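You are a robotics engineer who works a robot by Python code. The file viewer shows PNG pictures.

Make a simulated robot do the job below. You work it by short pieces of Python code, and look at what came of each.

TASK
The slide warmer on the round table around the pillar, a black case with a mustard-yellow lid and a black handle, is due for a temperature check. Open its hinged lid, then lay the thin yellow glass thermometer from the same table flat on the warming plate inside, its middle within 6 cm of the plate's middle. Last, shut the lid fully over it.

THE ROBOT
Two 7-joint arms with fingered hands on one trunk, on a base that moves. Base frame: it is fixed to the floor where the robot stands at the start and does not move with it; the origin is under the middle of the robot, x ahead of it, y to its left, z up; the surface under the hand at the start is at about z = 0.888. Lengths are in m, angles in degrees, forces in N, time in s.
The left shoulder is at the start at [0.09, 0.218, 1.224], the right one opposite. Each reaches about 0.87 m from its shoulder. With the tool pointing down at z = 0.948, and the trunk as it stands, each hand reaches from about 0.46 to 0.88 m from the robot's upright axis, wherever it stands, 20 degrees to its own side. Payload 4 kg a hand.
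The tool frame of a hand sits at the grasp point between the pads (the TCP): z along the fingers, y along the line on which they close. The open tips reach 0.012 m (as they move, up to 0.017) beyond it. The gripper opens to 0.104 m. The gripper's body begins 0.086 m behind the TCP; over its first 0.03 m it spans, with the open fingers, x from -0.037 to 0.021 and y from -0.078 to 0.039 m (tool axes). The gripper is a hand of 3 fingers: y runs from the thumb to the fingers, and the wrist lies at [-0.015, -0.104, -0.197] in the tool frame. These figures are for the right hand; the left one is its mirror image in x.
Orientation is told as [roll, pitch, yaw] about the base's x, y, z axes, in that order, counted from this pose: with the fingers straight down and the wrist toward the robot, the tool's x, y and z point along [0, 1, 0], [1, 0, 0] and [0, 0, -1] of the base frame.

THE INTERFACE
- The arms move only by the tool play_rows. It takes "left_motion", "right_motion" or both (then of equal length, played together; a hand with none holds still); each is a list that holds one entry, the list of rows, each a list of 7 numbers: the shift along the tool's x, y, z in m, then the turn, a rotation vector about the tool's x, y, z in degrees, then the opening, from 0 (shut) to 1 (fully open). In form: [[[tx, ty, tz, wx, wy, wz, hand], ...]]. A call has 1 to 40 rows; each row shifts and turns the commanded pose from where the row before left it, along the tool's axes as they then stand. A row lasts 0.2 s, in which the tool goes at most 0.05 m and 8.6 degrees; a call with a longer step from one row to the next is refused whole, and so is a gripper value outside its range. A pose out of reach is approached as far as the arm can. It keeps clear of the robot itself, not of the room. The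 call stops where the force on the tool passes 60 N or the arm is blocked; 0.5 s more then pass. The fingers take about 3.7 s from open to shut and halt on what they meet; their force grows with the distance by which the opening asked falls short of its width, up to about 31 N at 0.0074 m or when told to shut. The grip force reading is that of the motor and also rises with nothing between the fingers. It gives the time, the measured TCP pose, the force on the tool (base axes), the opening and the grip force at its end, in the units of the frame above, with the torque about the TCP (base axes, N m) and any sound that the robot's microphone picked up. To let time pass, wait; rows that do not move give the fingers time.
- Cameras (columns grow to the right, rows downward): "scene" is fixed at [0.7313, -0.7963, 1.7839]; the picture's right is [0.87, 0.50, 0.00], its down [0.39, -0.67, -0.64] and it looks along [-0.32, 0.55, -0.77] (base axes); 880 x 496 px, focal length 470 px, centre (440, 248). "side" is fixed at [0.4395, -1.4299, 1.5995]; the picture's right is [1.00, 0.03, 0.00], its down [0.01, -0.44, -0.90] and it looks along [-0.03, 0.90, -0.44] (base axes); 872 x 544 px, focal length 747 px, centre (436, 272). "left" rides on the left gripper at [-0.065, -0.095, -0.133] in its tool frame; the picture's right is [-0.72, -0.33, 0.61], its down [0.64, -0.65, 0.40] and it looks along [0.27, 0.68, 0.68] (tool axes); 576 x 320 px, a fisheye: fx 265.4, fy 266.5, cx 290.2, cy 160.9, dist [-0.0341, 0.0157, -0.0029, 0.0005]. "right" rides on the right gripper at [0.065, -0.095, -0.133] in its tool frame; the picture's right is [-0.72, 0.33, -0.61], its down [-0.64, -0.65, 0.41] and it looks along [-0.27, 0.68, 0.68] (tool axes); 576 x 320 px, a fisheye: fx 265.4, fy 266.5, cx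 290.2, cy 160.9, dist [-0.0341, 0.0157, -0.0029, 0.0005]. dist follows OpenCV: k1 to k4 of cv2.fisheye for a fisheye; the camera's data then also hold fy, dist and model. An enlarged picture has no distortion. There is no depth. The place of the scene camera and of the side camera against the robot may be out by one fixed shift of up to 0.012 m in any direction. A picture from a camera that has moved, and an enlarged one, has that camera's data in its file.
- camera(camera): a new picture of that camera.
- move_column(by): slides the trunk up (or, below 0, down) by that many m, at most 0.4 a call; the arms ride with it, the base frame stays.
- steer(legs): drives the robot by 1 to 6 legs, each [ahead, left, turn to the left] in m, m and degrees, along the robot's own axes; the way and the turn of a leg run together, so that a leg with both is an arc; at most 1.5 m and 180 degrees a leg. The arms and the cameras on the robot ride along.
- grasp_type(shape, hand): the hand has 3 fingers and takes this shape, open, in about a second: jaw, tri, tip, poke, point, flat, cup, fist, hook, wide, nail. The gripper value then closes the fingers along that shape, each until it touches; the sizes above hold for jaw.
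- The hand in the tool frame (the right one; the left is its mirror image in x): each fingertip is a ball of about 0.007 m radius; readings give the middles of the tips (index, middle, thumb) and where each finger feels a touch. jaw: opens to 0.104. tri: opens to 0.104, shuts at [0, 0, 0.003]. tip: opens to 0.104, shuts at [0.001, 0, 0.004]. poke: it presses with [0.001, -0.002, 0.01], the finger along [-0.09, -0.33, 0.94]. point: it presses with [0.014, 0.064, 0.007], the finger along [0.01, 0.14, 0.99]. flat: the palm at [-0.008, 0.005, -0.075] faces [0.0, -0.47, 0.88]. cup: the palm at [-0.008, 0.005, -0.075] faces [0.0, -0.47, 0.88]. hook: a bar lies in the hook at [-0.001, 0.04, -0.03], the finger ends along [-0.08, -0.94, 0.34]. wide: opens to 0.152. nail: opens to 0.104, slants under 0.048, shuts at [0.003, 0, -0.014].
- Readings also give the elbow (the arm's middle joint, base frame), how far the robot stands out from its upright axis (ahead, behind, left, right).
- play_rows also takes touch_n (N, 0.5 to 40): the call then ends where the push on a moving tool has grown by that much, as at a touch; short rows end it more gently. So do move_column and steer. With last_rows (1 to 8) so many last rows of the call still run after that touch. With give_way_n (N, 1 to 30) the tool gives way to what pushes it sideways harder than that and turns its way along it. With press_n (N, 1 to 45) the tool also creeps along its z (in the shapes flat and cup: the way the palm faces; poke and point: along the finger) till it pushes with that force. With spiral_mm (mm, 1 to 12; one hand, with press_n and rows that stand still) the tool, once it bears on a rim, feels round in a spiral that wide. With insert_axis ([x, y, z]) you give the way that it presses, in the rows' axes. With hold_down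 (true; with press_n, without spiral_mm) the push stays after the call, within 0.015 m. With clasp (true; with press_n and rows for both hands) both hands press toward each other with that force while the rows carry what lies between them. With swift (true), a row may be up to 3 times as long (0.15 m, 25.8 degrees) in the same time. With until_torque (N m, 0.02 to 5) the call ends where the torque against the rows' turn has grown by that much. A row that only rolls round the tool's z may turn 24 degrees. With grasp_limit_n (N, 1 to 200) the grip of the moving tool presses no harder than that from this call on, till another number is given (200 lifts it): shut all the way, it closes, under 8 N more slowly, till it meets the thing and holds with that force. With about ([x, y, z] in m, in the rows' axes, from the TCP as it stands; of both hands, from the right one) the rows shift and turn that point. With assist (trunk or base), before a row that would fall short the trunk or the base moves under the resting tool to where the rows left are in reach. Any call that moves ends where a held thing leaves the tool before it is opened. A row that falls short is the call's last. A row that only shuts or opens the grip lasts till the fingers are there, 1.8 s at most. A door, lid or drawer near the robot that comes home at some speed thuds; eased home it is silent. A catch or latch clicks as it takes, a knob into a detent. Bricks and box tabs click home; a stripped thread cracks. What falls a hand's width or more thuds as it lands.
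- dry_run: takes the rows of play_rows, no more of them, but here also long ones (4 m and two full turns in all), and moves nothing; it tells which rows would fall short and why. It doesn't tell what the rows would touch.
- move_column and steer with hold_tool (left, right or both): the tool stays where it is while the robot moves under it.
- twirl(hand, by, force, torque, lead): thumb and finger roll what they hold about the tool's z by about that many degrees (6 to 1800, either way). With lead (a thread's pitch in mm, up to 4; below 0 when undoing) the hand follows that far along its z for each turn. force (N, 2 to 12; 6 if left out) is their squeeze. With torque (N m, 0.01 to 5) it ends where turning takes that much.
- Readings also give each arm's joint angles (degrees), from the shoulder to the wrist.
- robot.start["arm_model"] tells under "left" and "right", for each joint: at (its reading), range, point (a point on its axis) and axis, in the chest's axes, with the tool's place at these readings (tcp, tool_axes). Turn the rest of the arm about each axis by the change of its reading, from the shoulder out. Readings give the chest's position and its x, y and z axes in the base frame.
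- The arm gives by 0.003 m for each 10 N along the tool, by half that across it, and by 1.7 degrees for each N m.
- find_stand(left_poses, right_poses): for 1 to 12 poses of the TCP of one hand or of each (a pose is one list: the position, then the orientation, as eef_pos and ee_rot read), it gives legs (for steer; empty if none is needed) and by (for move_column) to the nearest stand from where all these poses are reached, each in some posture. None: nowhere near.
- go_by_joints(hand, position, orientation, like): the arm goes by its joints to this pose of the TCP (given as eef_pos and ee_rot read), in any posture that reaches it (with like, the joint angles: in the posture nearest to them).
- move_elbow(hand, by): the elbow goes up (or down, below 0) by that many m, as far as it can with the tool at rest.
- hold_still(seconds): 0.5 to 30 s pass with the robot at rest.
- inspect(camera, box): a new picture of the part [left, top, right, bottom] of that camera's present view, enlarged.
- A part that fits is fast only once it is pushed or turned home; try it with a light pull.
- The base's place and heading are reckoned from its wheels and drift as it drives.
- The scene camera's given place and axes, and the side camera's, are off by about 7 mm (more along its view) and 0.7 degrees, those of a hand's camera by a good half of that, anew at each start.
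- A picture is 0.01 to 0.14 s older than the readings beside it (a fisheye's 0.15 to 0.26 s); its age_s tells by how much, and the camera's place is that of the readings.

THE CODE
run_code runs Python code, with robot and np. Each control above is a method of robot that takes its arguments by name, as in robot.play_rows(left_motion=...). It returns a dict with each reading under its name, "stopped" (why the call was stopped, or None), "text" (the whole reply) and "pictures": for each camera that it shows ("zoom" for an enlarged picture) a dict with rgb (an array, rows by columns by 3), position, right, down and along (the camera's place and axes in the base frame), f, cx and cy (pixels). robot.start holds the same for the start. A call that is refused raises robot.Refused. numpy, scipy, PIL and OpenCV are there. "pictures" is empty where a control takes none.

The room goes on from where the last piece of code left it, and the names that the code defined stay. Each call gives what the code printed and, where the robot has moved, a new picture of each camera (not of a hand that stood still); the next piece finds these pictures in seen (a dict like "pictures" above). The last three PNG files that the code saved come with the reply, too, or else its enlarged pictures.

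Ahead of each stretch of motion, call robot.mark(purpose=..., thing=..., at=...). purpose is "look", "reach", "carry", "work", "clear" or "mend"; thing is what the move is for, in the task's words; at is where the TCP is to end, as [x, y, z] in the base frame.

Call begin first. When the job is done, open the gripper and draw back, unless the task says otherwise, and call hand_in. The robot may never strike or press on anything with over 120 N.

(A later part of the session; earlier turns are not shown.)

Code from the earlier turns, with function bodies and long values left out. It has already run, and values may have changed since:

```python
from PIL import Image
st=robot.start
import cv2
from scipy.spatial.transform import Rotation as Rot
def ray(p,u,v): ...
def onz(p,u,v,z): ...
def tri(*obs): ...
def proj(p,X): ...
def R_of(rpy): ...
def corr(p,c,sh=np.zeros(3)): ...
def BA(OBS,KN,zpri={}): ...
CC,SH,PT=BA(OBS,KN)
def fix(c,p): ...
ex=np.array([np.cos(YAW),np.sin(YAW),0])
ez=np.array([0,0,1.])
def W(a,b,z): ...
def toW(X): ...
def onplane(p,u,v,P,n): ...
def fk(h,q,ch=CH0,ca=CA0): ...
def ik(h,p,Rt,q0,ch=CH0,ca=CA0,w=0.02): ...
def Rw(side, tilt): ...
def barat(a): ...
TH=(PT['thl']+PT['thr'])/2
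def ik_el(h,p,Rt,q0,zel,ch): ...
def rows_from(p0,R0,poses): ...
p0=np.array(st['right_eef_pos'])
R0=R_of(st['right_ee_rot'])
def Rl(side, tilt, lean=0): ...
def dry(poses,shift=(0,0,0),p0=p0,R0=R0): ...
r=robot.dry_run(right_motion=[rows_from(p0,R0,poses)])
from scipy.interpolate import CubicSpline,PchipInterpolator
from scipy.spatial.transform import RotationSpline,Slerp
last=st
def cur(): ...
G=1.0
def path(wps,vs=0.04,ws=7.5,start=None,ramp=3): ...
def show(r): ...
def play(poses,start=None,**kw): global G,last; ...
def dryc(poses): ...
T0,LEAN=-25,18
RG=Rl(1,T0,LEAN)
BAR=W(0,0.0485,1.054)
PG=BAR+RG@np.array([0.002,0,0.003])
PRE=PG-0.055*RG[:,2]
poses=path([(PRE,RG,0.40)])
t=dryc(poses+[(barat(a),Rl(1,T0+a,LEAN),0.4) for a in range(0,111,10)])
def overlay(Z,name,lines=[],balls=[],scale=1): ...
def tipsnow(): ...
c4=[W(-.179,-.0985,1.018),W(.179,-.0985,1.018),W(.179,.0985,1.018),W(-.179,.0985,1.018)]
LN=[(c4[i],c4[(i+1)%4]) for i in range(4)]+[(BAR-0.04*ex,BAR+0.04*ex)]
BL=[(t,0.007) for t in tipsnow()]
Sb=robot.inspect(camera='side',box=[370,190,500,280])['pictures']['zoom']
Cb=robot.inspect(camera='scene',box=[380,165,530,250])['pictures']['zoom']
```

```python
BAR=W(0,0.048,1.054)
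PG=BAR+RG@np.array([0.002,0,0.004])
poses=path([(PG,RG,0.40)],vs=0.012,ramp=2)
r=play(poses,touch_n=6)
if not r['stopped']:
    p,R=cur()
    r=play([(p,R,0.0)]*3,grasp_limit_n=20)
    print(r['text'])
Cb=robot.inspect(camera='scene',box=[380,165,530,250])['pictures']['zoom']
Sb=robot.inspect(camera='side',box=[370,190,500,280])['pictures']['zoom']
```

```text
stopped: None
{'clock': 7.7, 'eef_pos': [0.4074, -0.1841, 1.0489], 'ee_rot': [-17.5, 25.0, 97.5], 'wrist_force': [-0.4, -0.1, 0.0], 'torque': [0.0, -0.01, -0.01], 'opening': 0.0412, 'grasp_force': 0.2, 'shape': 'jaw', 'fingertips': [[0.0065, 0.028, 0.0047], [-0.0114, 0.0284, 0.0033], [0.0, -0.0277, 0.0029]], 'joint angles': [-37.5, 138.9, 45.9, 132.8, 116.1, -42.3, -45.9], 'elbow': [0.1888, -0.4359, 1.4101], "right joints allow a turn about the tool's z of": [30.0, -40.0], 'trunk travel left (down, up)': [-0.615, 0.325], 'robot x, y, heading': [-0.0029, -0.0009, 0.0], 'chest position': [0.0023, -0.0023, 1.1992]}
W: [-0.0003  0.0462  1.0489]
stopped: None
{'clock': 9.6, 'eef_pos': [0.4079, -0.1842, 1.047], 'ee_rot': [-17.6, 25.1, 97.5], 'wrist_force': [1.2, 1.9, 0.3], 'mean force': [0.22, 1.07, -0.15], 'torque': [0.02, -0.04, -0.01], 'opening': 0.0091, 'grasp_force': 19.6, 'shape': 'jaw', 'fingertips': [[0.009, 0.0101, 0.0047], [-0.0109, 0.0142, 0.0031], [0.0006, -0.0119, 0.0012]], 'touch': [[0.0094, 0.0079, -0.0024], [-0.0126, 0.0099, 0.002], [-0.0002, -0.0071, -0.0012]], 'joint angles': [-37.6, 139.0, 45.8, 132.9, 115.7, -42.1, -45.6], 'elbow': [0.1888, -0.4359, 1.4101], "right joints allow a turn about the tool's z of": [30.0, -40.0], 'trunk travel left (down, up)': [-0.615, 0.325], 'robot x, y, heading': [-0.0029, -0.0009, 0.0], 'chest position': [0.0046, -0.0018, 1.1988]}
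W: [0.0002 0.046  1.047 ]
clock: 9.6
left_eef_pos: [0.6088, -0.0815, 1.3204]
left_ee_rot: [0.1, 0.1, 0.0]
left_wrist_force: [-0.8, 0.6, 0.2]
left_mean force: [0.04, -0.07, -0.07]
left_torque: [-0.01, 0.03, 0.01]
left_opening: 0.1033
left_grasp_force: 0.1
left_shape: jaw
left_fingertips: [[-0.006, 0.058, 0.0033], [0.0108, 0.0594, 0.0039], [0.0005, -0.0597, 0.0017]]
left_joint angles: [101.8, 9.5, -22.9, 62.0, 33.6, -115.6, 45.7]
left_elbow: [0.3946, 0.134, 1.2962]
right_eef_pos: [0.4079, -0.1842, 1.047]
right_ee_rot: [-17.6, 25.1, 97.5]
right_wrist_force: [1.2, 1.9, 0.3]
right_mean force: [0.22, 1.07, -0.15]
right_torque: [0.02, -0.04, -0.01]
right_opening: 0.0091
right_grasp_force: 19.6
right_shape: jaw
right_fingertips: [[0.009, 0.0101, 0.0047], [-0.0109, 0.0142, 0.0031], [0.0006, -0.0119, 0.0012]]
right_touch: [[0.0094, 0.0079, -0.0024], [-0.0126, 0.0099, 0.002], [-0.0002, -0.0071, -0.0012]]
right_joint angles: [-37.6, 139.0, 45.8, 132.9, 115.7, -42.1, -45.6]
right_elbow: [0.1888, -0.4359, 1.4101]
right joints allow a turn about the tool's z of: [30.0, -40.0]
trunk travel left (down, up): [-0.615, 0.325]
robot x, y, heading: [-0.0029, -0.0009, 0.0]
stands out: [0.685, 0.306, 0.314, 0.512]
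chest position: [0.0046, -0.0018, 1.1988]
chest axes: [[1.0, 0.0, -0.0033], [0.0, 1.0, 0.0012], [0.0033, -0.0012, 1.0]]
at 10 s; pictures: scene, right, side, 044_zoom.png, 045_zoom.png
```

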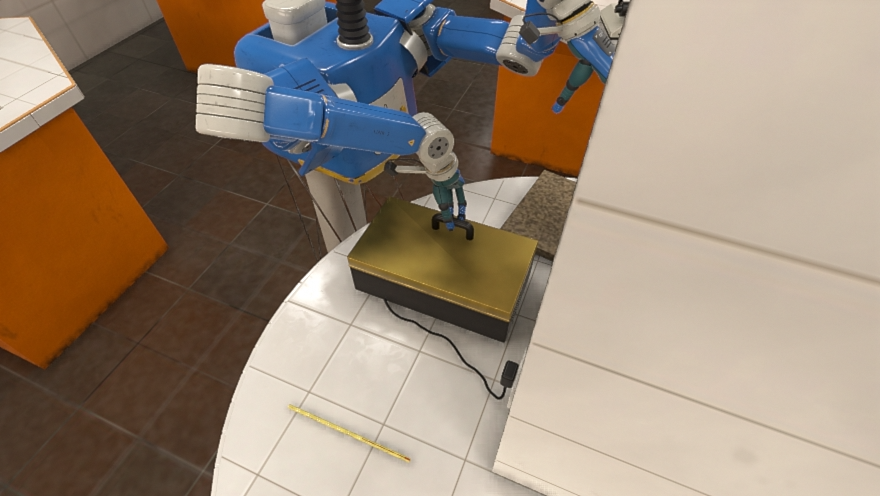

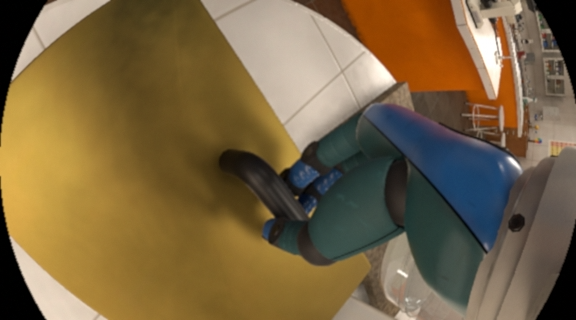

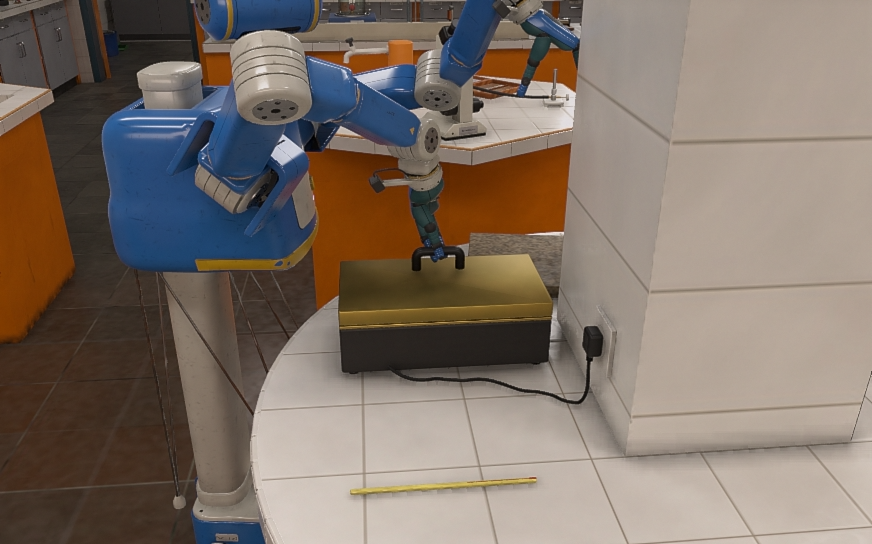

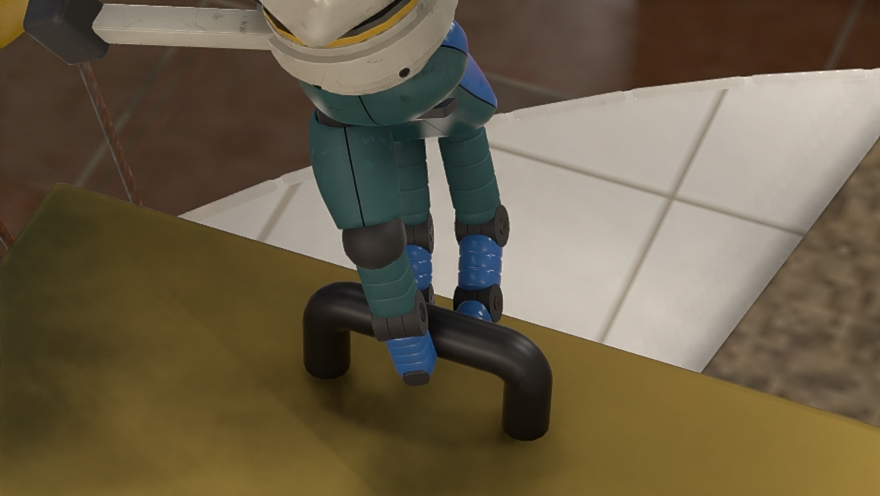

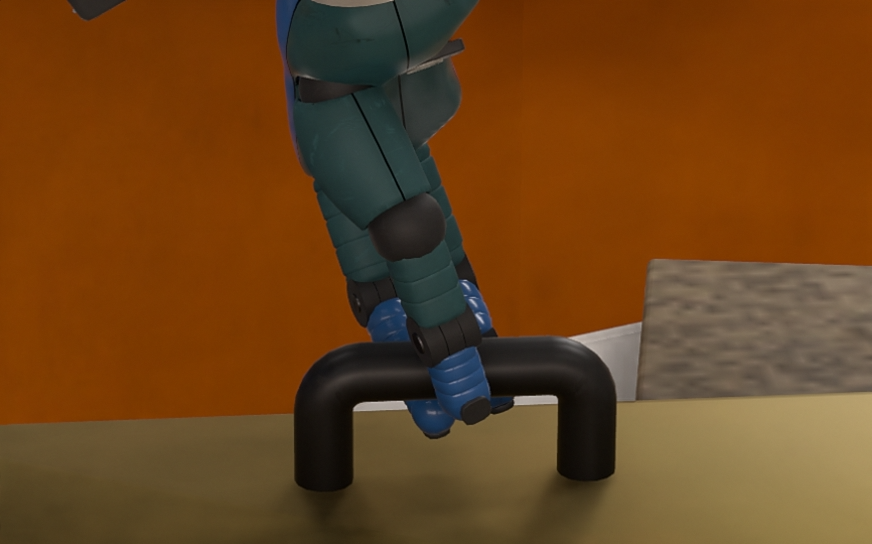

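```python
HINGE=W(0,-0.0995,0.992)
GP0,GR0=cur()
def rotH(a,p,R=None):
    M=Rot.from_rotvec(ex*np.radians(a)).as_matrix()
    q=HINGE+M@(p-HINGE)
    return q if R is None else (q,M@R)
def arc(steps,g=0.0):
    p,R=cur();return [(*rotH(a,p,R),g) for a in np.cumsum(steps)]
print(dryc(arc([5]*22)))
robot.mark(purpose='work',thing='hinged lid of the slide warmer: open it',at=[float(a) for a in rotH(100,GP0)])
r=play(arc([1,2,3,3,3,3,3,3,3,3,2,1]),touch_n=18)
def lidlines(a):
    c=[rotH(a,x) for x in c4];d=[rotH(a,x-0.025*ez) for x in c4]
    return [(c[i],c[(i+1)%4]) for i in range(4)]+[(d[i],d[(i+1)%4]) for i in range(4)]+[(c[i],d[i]) for i in range(4)]+[(rotH(a,BAR-0.04*ex),rotH(a,BAR+0.04*ex))]
def handang(): return float(Rot.from_matrix(cur()[1]@GR0.T).as_rotvec(degrees=True)@ex)
def lookl(a):
    global Sb,Cb
    Sb=robot.inspect(camera='side',box=[290,180,610,380])['pictures']['zoom'];overlay(fix('side',Sb),'b.png',lidlines(a))
    Cb=robot.inspect(camera='scene',box=[310,165,630,345])['pictures']['zoom'];overlay(fix('scene',Cb),'c.png',lidlines(a))
print(handang());lookl(handang())
```

```text
every row is in reach
right fingertips at the last pose, as now bent (base frame): [[0.43, -0.423, 1.121], [0.45, -0.427, 1.126], [0.438, -0.428, 1.101]]
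stopped: None
{'clock': 13.7, 'eef_pos': [0.4146, -0.235, 1.1116], 'ee_rot': [-17.7, -5.1, 97.4], 'wrist_force': [1.9, -3.6, -12.9], 'torque': [0.05, -0.01, -0.02], 'opening': 0.0075, 'grasp_force': 20.0, 'shape': 'jaw', 'fingertips': [[0.0065, 0.0046, 0.0034], [-0.0095, 0.0098, 0.0031], [0.002, -0.0092, 0.0018]], 'touch': [[0.007, 0.0064, -0.0067], [-0.0112, 0.0068, 0.0003], [0.0015, -0.0087, -0.0064]], 'joint angles': [-42.3, 112.1, 49.7, 122.3, 146.6, -52.9, -80.8], 'elbow': [0.1035, -0.5211, 1.3192], "right joints allow a turn about the tool's z of": [60.0, -140.0], 'trunk travel left (down, up)': [-0.615, 0.325], 'robot x, y, heading': [-0.0029, -0.0009, 0.0], 'chest position': [0.0046, -0.0047, 1.1988]}
W: [ 0.0003 -0.0052  1.1116]
30.20007011479517
at 14 s; pictures: scene, right, side, b.png, c.png
```

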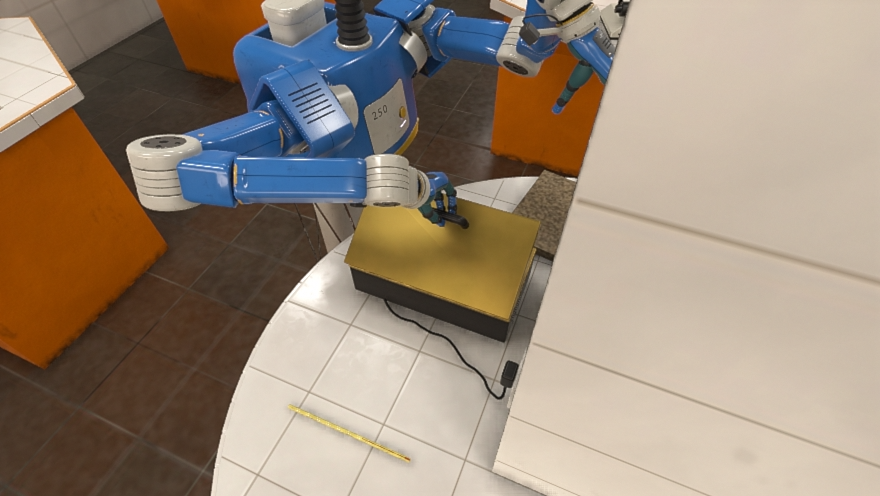

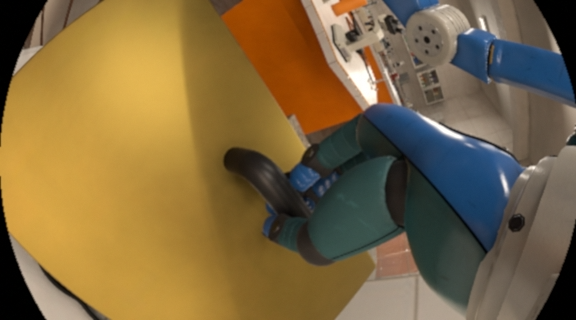

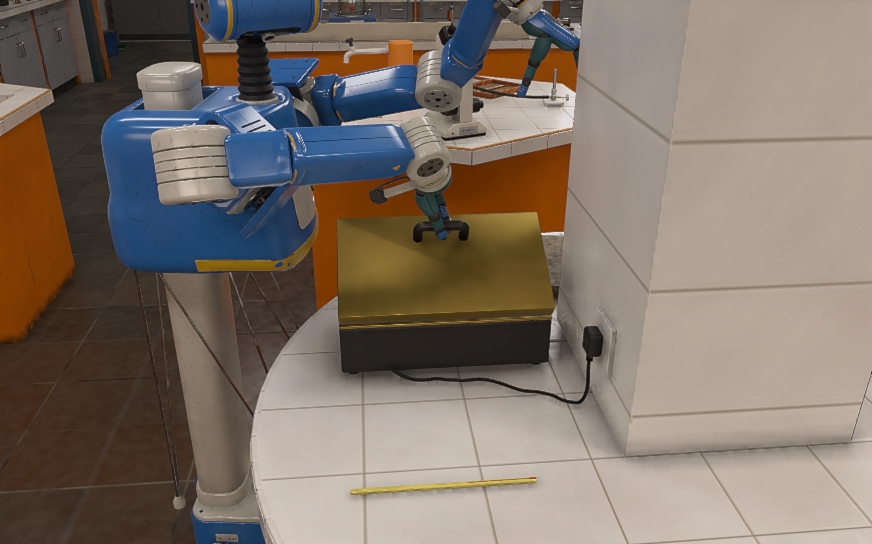

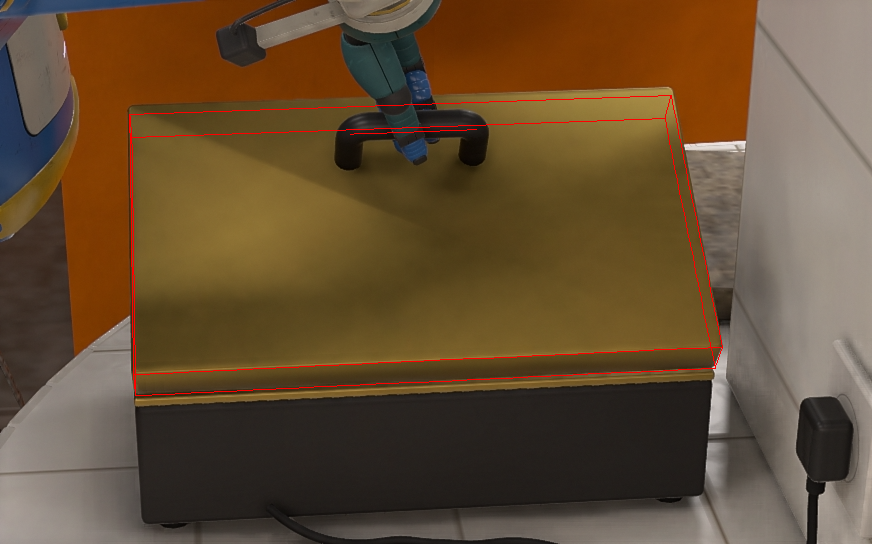

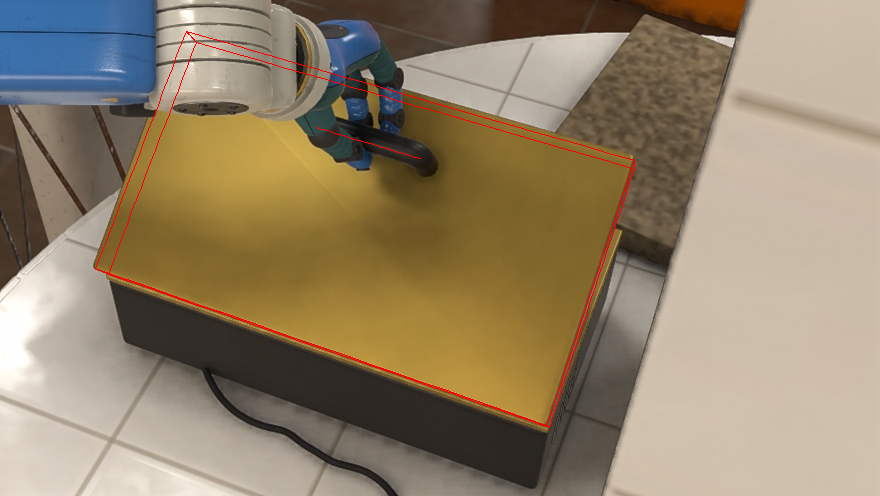

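```python
CMD=rotH(30,GP0,GR0)
print(toW(CMD[0]))
steps=[2,3]+[4]*11+[3,2]
poses=arc(steps)
r=play(poses,start=CMD,touch_n=15)
CMD=poses[-1][:2]
def radtan():
    d=cur()[0]-HINGE;d-=ex*(d@ex);rr=np.linalg.norm(d);d/=rr;t=np.cross(ex,d);F=np.array(last.get('right_mean force',last['right_wrist_force']))
    print('radius',round(rr,4),'Frad',round(F@d,1),'Ftan',round(F@t,1),'Fx',round(F@ex,1),'ang',round(handang(),1))
radtan();lookl(handang()+2)
```

```text
[ 0.0002 -0.001   1.1124]
stopped: None
{'clock': 20.1, 'eef_pos': [0.4308, -0.3693, 1.1419], 'ee_rot': [-18.6, -59.1, 98.6], 'wrist_force': [-3.0, 3.8, -3.1], 'torque': [-0.01, -0.02, -0.02], 'opening': 0.0074, 'grasp_force': 19.7, 'shape': 'jaw', 'fingertips': [[0.0044, 0.0059, 0.0026], [-0.0104, 0.0108, 0.0019], [-0.001, -0.0075, 0.0009]], 'touch': [[0.0043, 0.01, -0.0117], [-0.0109, 0.0068, -0.0018], [-0.0006, -0.0078, -0.0074]], 'joint angles': [1.6, 68.1, 14.2, 87.9, 164.0, -88.9, -85.8], 'elbow': [0.1037, -0.5206, 1.0865], "right joints allow a turn about the tool's z of": [250.0, -80.0], 'trunk travel left (down, up)': [-0.615, 0.325], 'robot x, y, heading': [-0.0029, -0.0009, 0.0], 'chest position': [0.0027, -0.0021, 1.1978]}
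W: [-0.0009 -0.1405  1.1419]
radius 0.1554 Frad -4.1 Ftan -3.2 Fx -2.5 ang 84.2
at 20 s; pictures: scene, right, side, b.png, c.png
```

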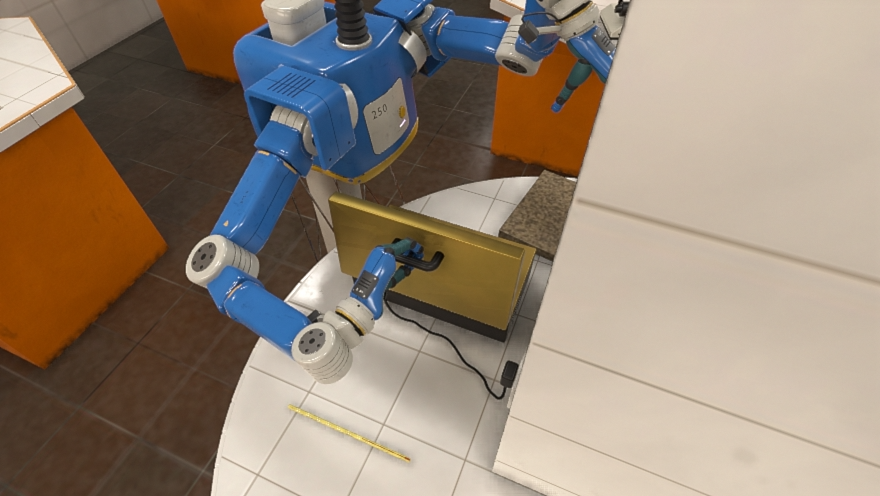

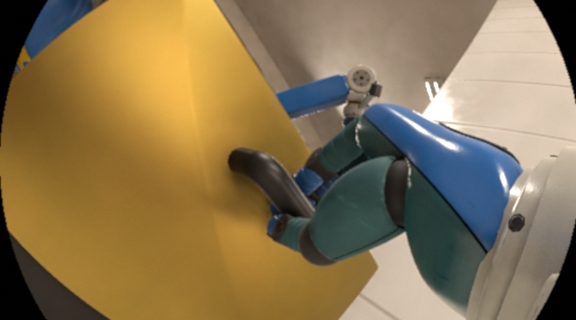

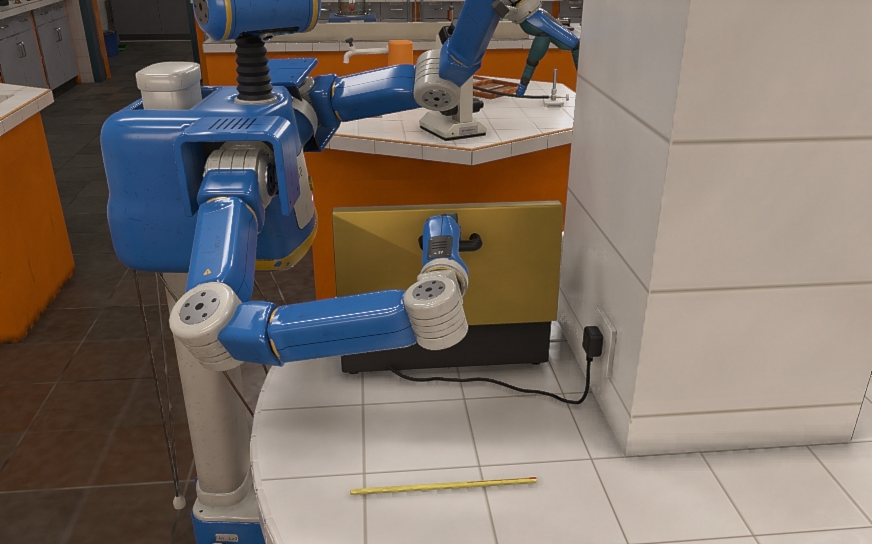

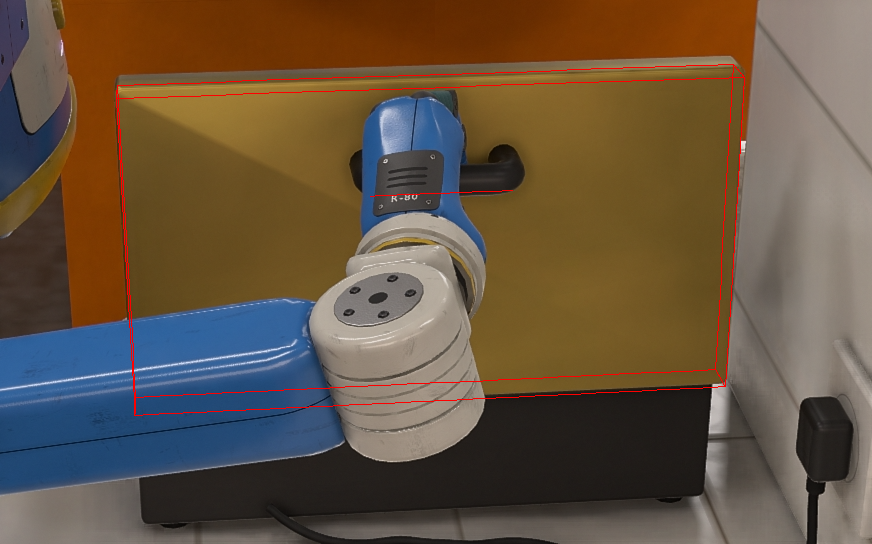

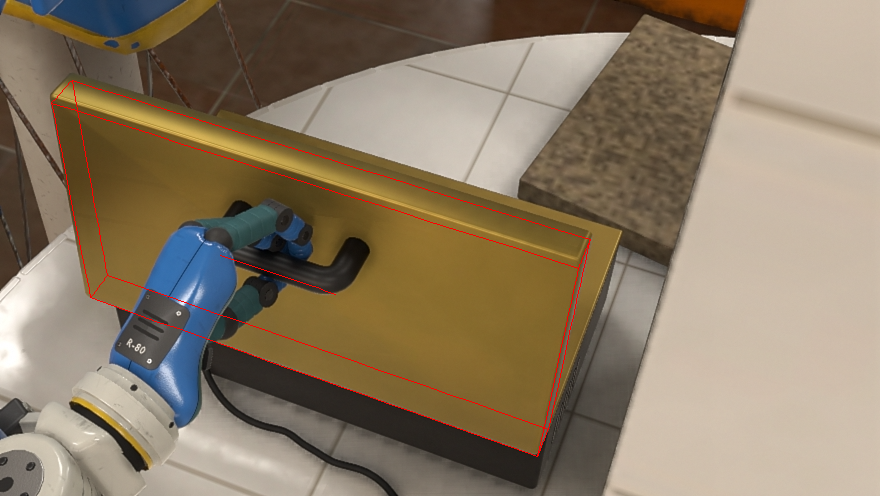

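```python
BT=np.array([0,0,-0.009])
def arc2(steps,frac,g=0.0,start=None):
    p,R=start if start else cur();b=p+R@BT;out=[]
    for a in np.cumsum(steps):
        Rn=Rot.from_rotvec(ex*np.radians(a*frac)).as_matrix()@R
        out.append((rotH(a,b)-Rn@BT,Rn,g))
    return out
HINGE=W(0,-0.1015,0.9935)
poses=arc2([1,2,2,2,2,2,2,2,1,1],0.4)
t=dryc(poses);print(t)
if t.startswith('every'):
    r=play(poses,touch_n=5)
    radtan();lookl(102)
```

```text
every row is in reach
right fingertips at the last pose, as now bent (base frame): [[0.433, -0.406, 1.125], [0.446, -0.408, 1.131], [0.438, -0.415, 1.114]]
stopped: stopped in row 10 (right hand): the force on the tool changed by as much as was asked; the commanded pose now lies on the row's line, as far along as the tool got
{'clock': 22.8, 'eef_pos': [0.4365, -0.4052, 1.1244], 'ee_rot': [-18.3, -65.6, 98.2], 'wrist_force': [0.4, 4.3, -6.0], 'torque': [0.03, 0.08, 0.02], 'opening': 0.0083, 'grasp_force': 19.6, 'shape': 'jaw', 'fingertips': [[0.0051, 0.005, 0.0021], [-0.0105, 0.0085, 0.002], [0.0004, -0.0066, 0.0008]], 'touch': [[0.0056, 0.0099, -0.0121], [-0.0117, 0.0057, -0.0016], [-0.0008, -0.0059, -0.0075]], 'joint angles': [8.5, 54.7, 23.0, 77.8, 154.5, -99.7, -76.2], 'elbow': [0.1364, -0.4898, 1.031], "right joints allow a turn about the tool's z of": [240.0, -30.0], 'trunk travel left (down, up)': [-0.615, 0.325], 'robot x, y, heading': [-0.0028, -0.001, 0.0], 'chest position': [0.0026, -0.0015, 1.1993], 'stopped in row 10 (right hand)': "the force on the tool changed by as much as was asked; the commanded pose now lies on the row's line, as far along as the tool got"}
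W: [ 0.0001 -0.1768  1.1244]
radius 0.151 Frad -7.3 Ftan -0.7 Fx 1.0 ang 90.7
at 23 s; pictures: scene, right, side, b.png, c.png
```

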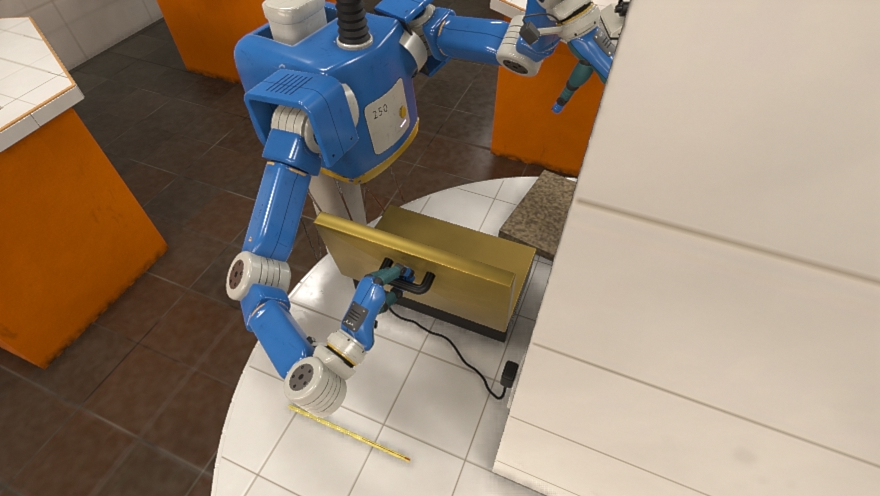

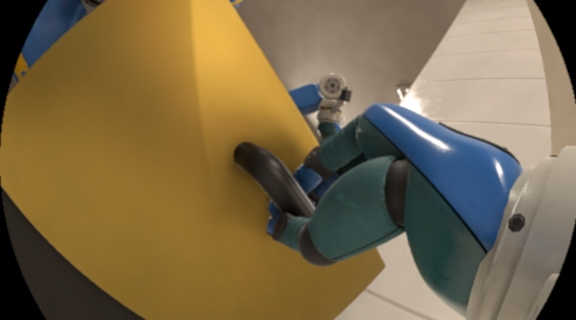

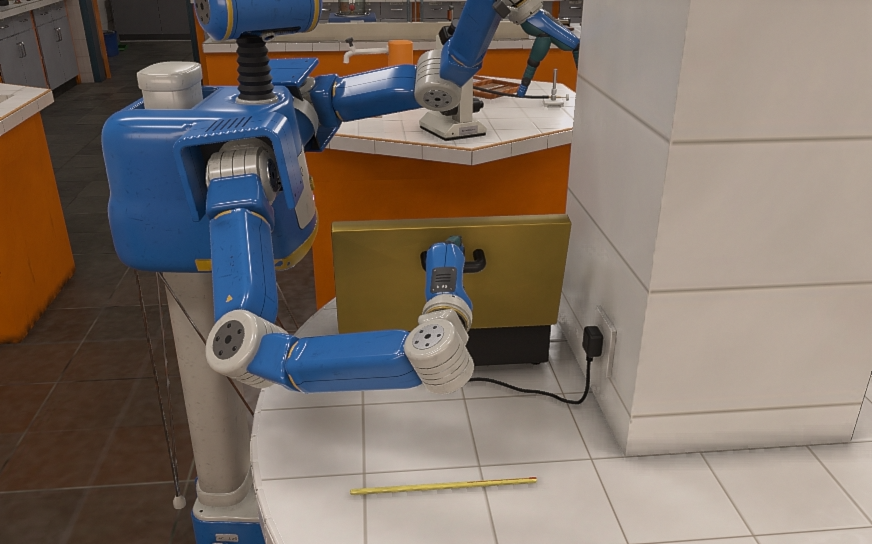

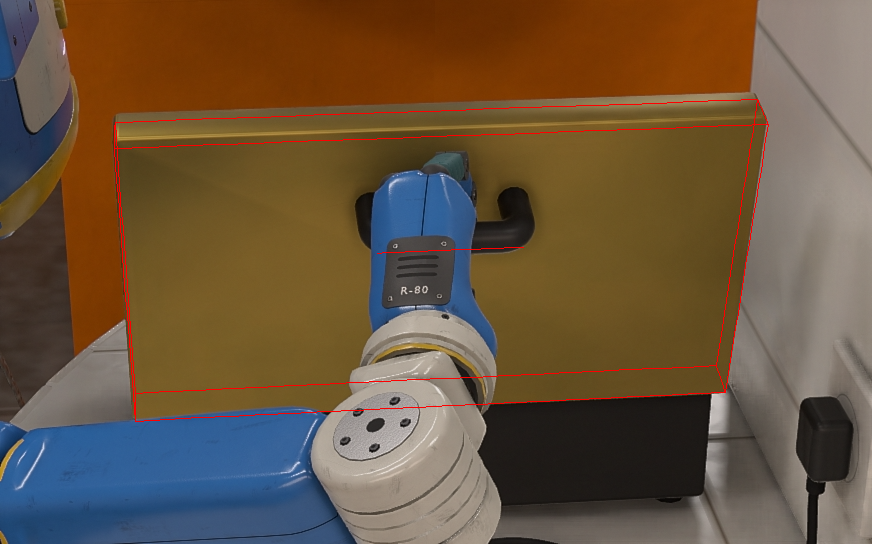

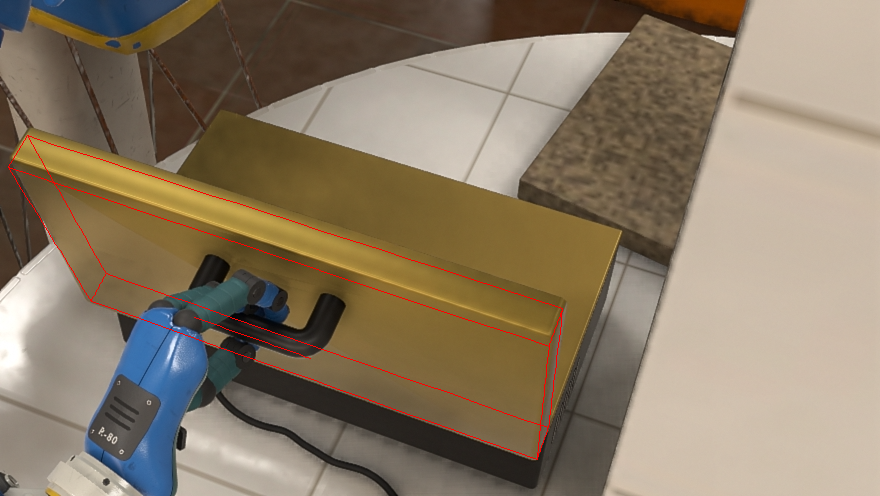

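```python
OP,OR=cur()
robot.mark(purpose='clear',thing='black handle of the slide warmer lid',at=[float(a) for a in OP-0.06*OR[:,2]])
poses=[(OP-d*OR[:,2],OR,g) for d,g in [(0,0.13),(0.0005,0.19),(0.0015,0.25),(0.003,0.30),(0.004,0.34)]]
r=play(poses)
lookl(100.5)
Lb=robot.inspect(camera='left',box=[420,160,576,320])['pictures']['zoom']
pl=[W(-.179,-.0985,0.992),W(.179,-.0985,0.992),W(.179,.0985,0.992),W(-.179,.0985,0.992)]
PLN=[(pl[i],pl[(i+1)%4]) for i in range(4)]
overlay(fix('left',Lb),'a.png',PLN)
```

```text
stopped: None
{'clock': 25.3, 'eef_pos': [0.4348, -0.4112, 1.1268], 'ee_rot': [-18.6, -65.3, 98.5], 'wrist_force': [-0.1, 0.7, -0.4], 'torque': [0.02, 0.01, -0.01], 'opening': 0.0337, 'grasp_force': 0.1, 'shape': 'jaw', 'fingertips': [[0.0053, 0.0233, 0.0045], [-0.011, 0.0239, 0.0035], [0.0002, -0.0241, 0.0027]], 'joint angles': [9.5, 53.7, 24.5, 77.1, 153.0, -100.9, -74.8], 'elbow': [0.1413, -0.4893, 1.0278], "right joints allow a turn about the tool's z of": [240.0, -30.0], 'trunk travel left (down, up)': [-0.615, 0.325], 'robot x, y, heading': [-0.0029, -0.0009, 0.0], 'chest position': [0.0026, -0.0027, 1.1991]}
W: [-0.0023 -0.1826  1.1268]
at 25 s; pictures: scene, right, side, b.png, c.png, a.png
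```

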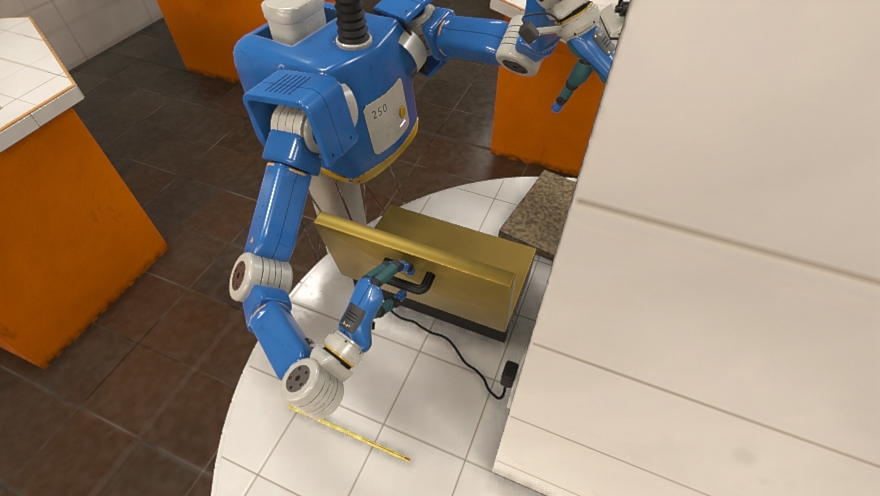

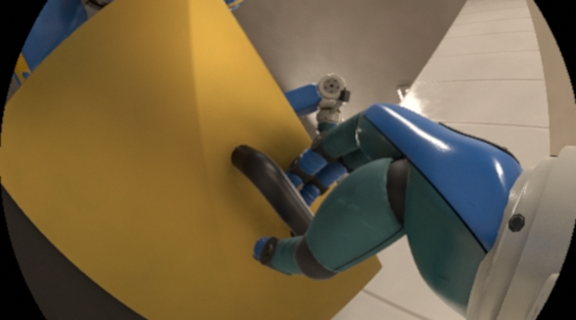

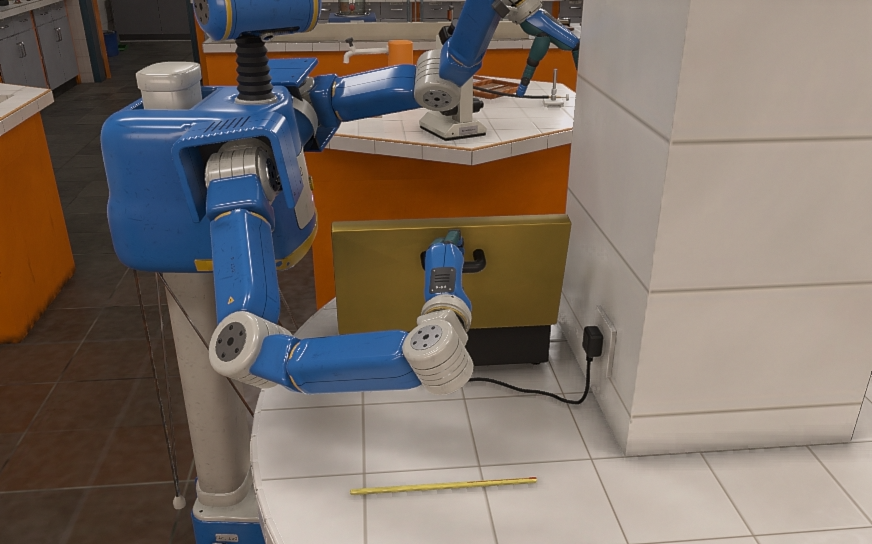

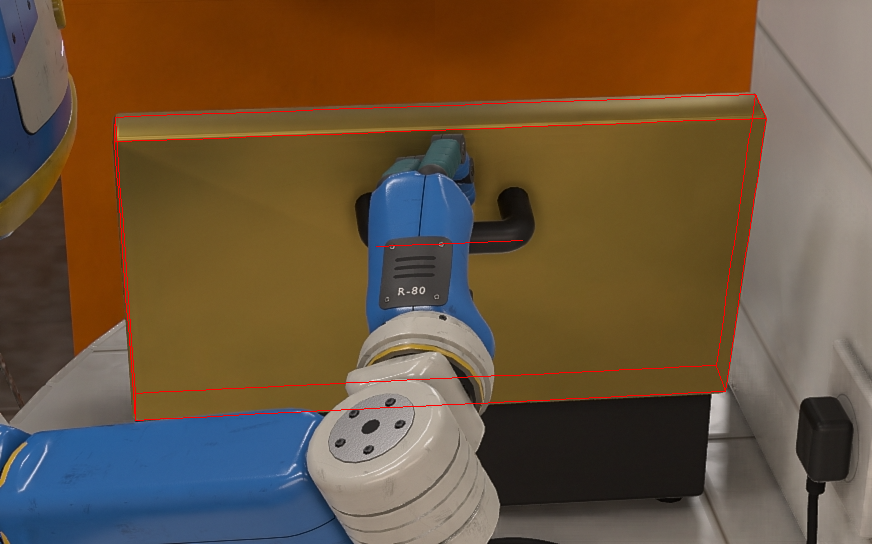

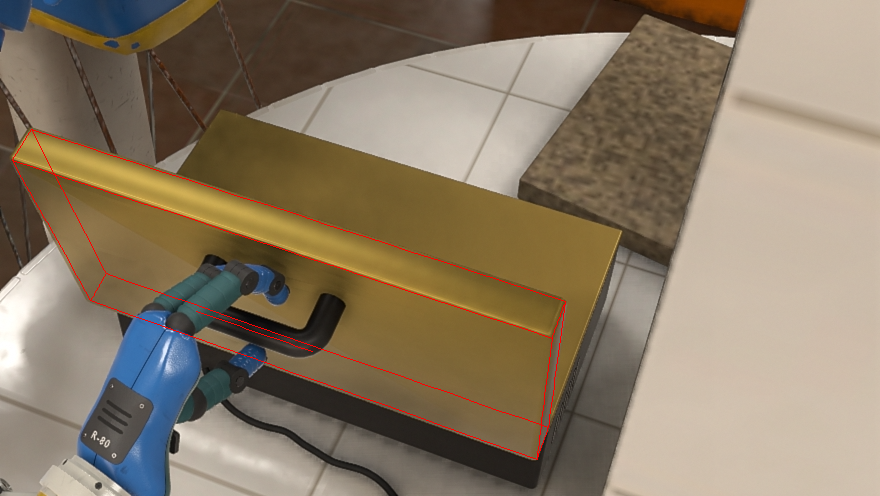

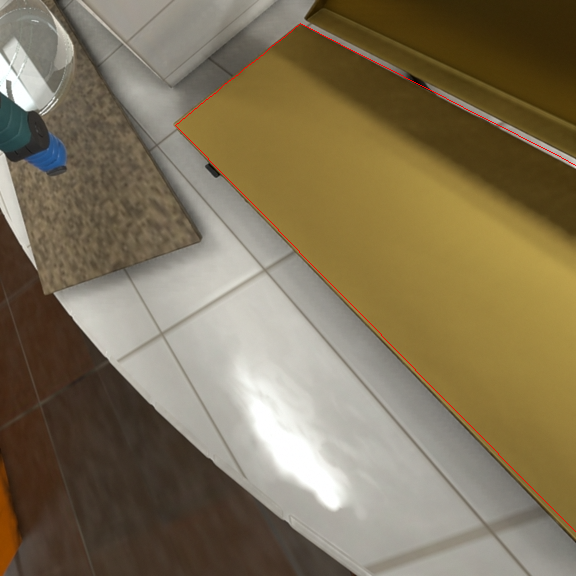

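```python
TH=(PT['thl']+PT['thr'])/2;TH[2]=0.893
RT=R_of([0,0,7.95-90])
p,R=cur()
w1=(p-0.045*R[:,2],R,0.36)
w2=(W(-0.03,-0.29,1.14),Rot.from_euler('z',-15,degrees=True).as_matrix()@Rl(1,40,12),0.5)
w3=(W(-0.02,-0.37,1.08),R_of([0,0,10]),0.3)
w4=(TH+[0,0,0.045],RT,0.19)
rest=[(TH-[0,0,0.012],RT,0.2),(TH+[0,0,0.2],RT,0.3),(W(0,-0.3,1.23),RT,0.3),(W(0,-0.1,1.24),RT,0.3),(W(0,0,1.15),Rw(-1,0),0.3),(W(0,0,0.98),Rw(-1,0),0.3)]
t=dryc([w1,w2,w3,w4]+rest);print(t)
def lid_dist(X,a=100.5):
    Y=toW(rotH(-a,X));d1=np.linalg.norm(np.maximum(np.abs(Y-[0,0,1.005])-[0.18,0.1,0.013],0))
    d2=np.linalg.norm(np.maximum(np.abs(Y-[0,0.048,1.04])-[0.05,0.009,0.024],0));return min(d1,d2)
def sim(poses,q=None,every=2):
    q=np.array(last['right_joint angles']) if q is None else q;ch=np.array(last['chest position'])
    for i,(p,Rt,g) in enumerate(poses):
        q,e,er=ik('right',p,Rt,q,ch,w=0.5);P=fk('right',q,ch)[2]
        fa=min(lid_dist(P[4]+(P[5]-P[4])*s) for s in np.linspace(-0.5,1,12))
        if i%every==0 or i==len(poses)-1:print(i,toW(p),q.round(0),round(e,3),'elb',toW(P[3]).round(2),'wr',toW(P[5]).round(2),'fore',round(fa,3),'cam',round(lid_dist(p+Rt@[0.065,-0.095,-0.133]),3),'tcp',round(lid_dist(p),3))
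    return q
pa=path([w1,w2],vs=0.025)
pb=path([w3,w4],start=w2[:2])
print(len(pa),len(pb))
q=sim(pa+pb)
```

```text
right hand would fall short: row 10 (row 10: joint 1, 2 at its end (1 is at the shoulder); short by 0.096 m and 0.0 degrees; another posture of the arm reaches the last pose; with assist the robot looks for a place from which the rows are in reach)
right fingertips at the last pose, as now bent (base frame): [[0.423, -0.252, 0.976], [0.406, -0.254, 0.976], [0.411, -0.204, 0.977]]
9 26
0 [-0.0041 -0.1872  1.1296] [  10.   54.   24.   75.  153. -102.  -75.] 0.0 elb [-0.3  -0.22  1.03] wr [-0.05 -0.41  1.11] fore 0.158 cam 0.143 tcp 0.0
2 [-0.013  -0.2112  1.1426] [  12.   57.   25.   70.  154. -106.  -74.] 0.0 elb [-0.3  -0.23  1.05] wr [-0.06 -0.43  1.13] fore 0.164 cam 0.166 tcp 0.013
4 [-0.0224 -0.2491  1.1444] [  12.   64.   26.   65.  149. -109.  -76.] 0.0 elb [-0.3  -0.25  1.08] wr [-0.08 -0.46  1.17] fore 0.182 cam 0.203 tcp 0.05
6 [-0.0283 -0.2784  1.1421] [  11.   70.   26.   63.  143. -110.  -79.] 0.0 elb [-0.31 -0.26  1.11] wr [-0.1  -0.48  1.21] fore 0.196 cam 0.228 tcp 0.079
8 [-0.03 -0.29  1.14] [  10.   72.   26.   62.  140. -110.  -81.] 0.0 elb [-0.32 -0.26  1.12] wr [-0.11 -0.48  1.22] fore 0.2 cam 0.237 tcp 0.09
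10 [-0.0286 -0.2978  1.1375] [   7.   73.   28.   64.  138. -106.  -79.] 0.0 elb [-0.33 -0.26  1.13] wr [-0.12 -0.48  1.23] fore 0.207 cam 0.238 tcp 0.098
12 [-0.0256 -0.3154  1.1305] [  1.  75.  31.  68. 134. -98. -73.] 0.0 elb [-0.35 -0.26  1.13] wr [-0.14 -0.48  1.24] fore 0.219 cam 0.232 tcp 0.116
14 [-0.0229 -0.334   1.1204] [ -7.  78.  35.  73. 127. -89. -64.] 0.0 elb [-0.38 -0.27  1.15] wr [-0.15 -0.46  1.26] fore 0.226 cam 0.216 tcp 0.135
16 [-0.0209 -0.3499  1.1085] [-14.  80.  37.  78. 120. -81. -52.] 0.0 elb [-0.39 -0.26  1.16] wr [-0.15 -0.44  1.27] fore 0.226 cam 0.196 tcp 0.153
18 [-0.0199 -0.3621  1.0951] [-20.  83.  39.  84. 111. -74. -39.] 0.0 elb [-0.41 -0.26  1.18] wr [-0.14 -0.42  1.27] fore 0.22 cam 0.174 tcp 0.167
20 [-0.02   -0.3698  1.0806] [-25.  87.  38.  88. 102. -69. -22.] 0.0 elb [-0.41 -0.26  1.2 ] wr [-0.12 -0.39  1.28] fore 0.207 cam 0.15 tcp 0.178
22 [-0.0208 -0.3744  1.0642] [-30.  85.  40.  94.  91. -65.  -3.] 0.0 elb [-0.42 -0.26  1.2 ] wr [-0.13 -0.37  1.26] fore 0.193 cam 0.121 tcp 0.186
24 [-0.022  -0.3785  1.045 ] [-33.  85.  39.  99.  79. -63.  18.] 0.0 elb [-0.43 -0.26  1.2 ] wr [-0.12 -0.35  1.24] fore 0.175 cam 0.093 tcp 0.196
26 [-0.0238 -0.3818  1.0232] [-34.  86.  35. 103.  67. -64.  40.] 0.0 elb [-0.43 -0.26  1.2 ] wr [-0.11 -0.32  1.22] fore 0.157 cam 0.073 tcp 0.209
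28 [-0.0264 -0.3843  0.9992] [-31.  89.  28. 105.  59. -67.  61.] 0.0 elb [-0.42 -0.26  1.21] wr [-0.1  -0.31  1.2 ] fore 0.131 cam 0.07 tcp 0.223
30 [-0.0298 -0.3857  0.9731] [-25.  92.  16. 105.  54. -73.  80.] 0.0 elb [-0.4  -0.27  1.22] wr [-0.08 -0.29  1.17] fore 0.102 cam 0.079 tcp 0.239
32 [-0.0337 -0.386   0.9488] [-12.  90.   3. 104.  51. -81.  93.] 0.0 elb [-0.38 -0.27  1.2 ] wr [-0.06 -0.28  1.15] fore 0.085 cam 0.096 tcp 0.255
34 [-0.0356 -0.3859  0.938 ] [ -8.  88.  -2. 103.  49. -85.  97.] 0.0 elb [-0.37 -0.27  1.18] wr [-0.05 -0.28  1.14] fore 0.082 cam 0.105 tcp 0.262
at 25 s; pictures: scene, side
```

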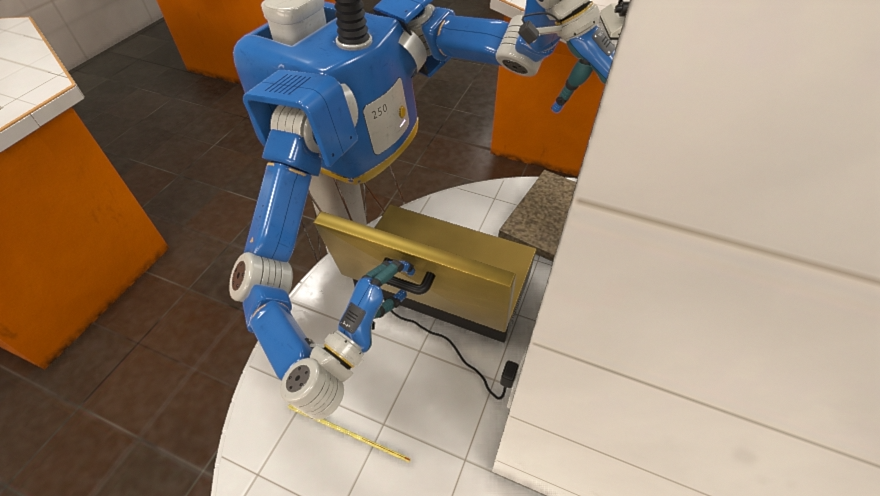

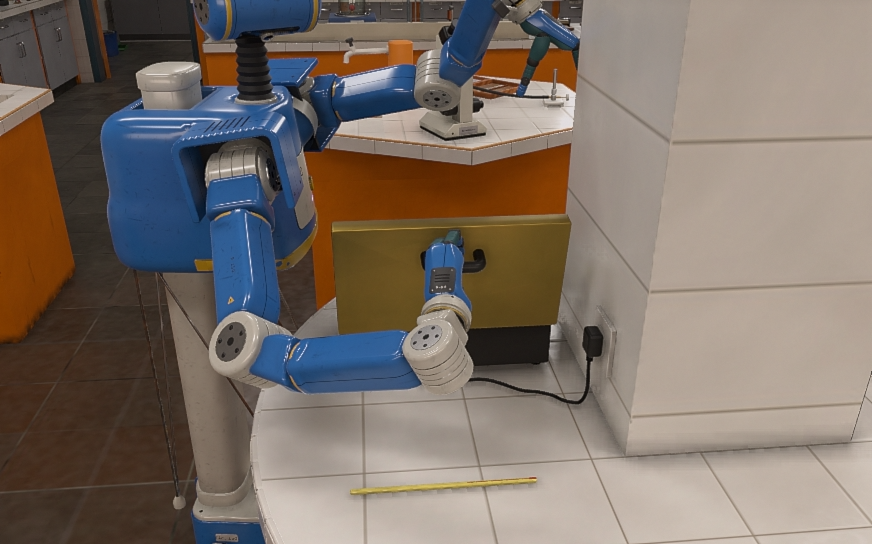

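```python
w3=(W(0.0,-0.38,1.07),R_of([0,0,10]),0.3)
w35=(W(-0.02,-0.41,0.985),R_of([0,0,-55]),0.2)
w4=(TH+[0,0,0.03],RT,0.19)
for x3 in (-0.02,0.03,0.07):
  for xo in (-0.035,0.0,0.04):
    w3=(W(x3,-0.38,1.07),R_of([0,0,10]),0.3)
    rest=[(TH-[0,0,0.012],RT,0.2),(TH+[0,0,0.02],RT,0.2),(W(xo,-0.41,1.0),RT,0.3),(W(xo,-0.38,1.12),RT,0.3),(W(xo,-0.28,1.22),RT,0.3),(W(xo,-0.12,1.24),RT,0.3),(W(xo,-0.03,1.17),Rw(-1,0),0.3),(W(0,0,0.98),Rw(-1,0),0.3)]
    print(x3,xo,dryc([w1,w2,w3,w35,w4]+rest).split('\n')[0][:170])
```

```text
-0.02 -0.035 right hand would fall short: row 13 (row 13: joint 1, 2 at its end (1 is at the shoulder); short by 0.062 m and 0.0 degrees; another posture of the arm reaches the last p
-0.02 0.0 right hand would fall short: row 13 (row 13: joint 1, 2 at its end (1 is at the shoulder); short by 0.07 m and 0.0 degrees; another posture of the arm reaches the last po
-0.02 0.04 right hand would fall short: row 13 (row 13: joint 1, 2 at its end (1 is at the shoulder); short by 0.097 m and 0.0 degrees; another posture of the arm reaches the last p
0.03 -0.035 right hand would fall short: row 13 (row 13: joint 1, 2 at its end (1 is at the shoulder); short by 0.062 m and 0.0 degrees; another posture of the arm reaches the last p
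0.03 0.0 right hand would fall short: row 13 (row 13: joint 1, 2 at its end (1 is at the shoulder); short by 0.07 m and 0.0 degrees; another posture of the arm reaches the last po
0.03 0.04 right hand would fall short: row 13 (row 13: joint 1, 2 at its end (1 is at the shoulder); short by 0.097 m and 0.0 degrees; another posture of the arm reaches the last p
0.07 -0.035 right hand would fall short: row 13 (row 13: joint 1, 2 at its end (1 is at the shoulder); short by 0.062 m and 0.0 degrees; another posture of the arm reaches the last p
0.07 0.0 right hand would fall short: row 13 (row 13: joint 1, 2 at its end (1 is at the shoulder); short by 0.07 m and 0.0 degrees; another posture of the arm reaches the last po
0.07 0.04 right hand would fall short: row 13 (row 13: joint 1, 2 at its end (1 is at the shoulder); short by 0.097 m and 0.0 degrees; another posture of the arm reaches the last p
at 25 s; pictures: scene, side
```

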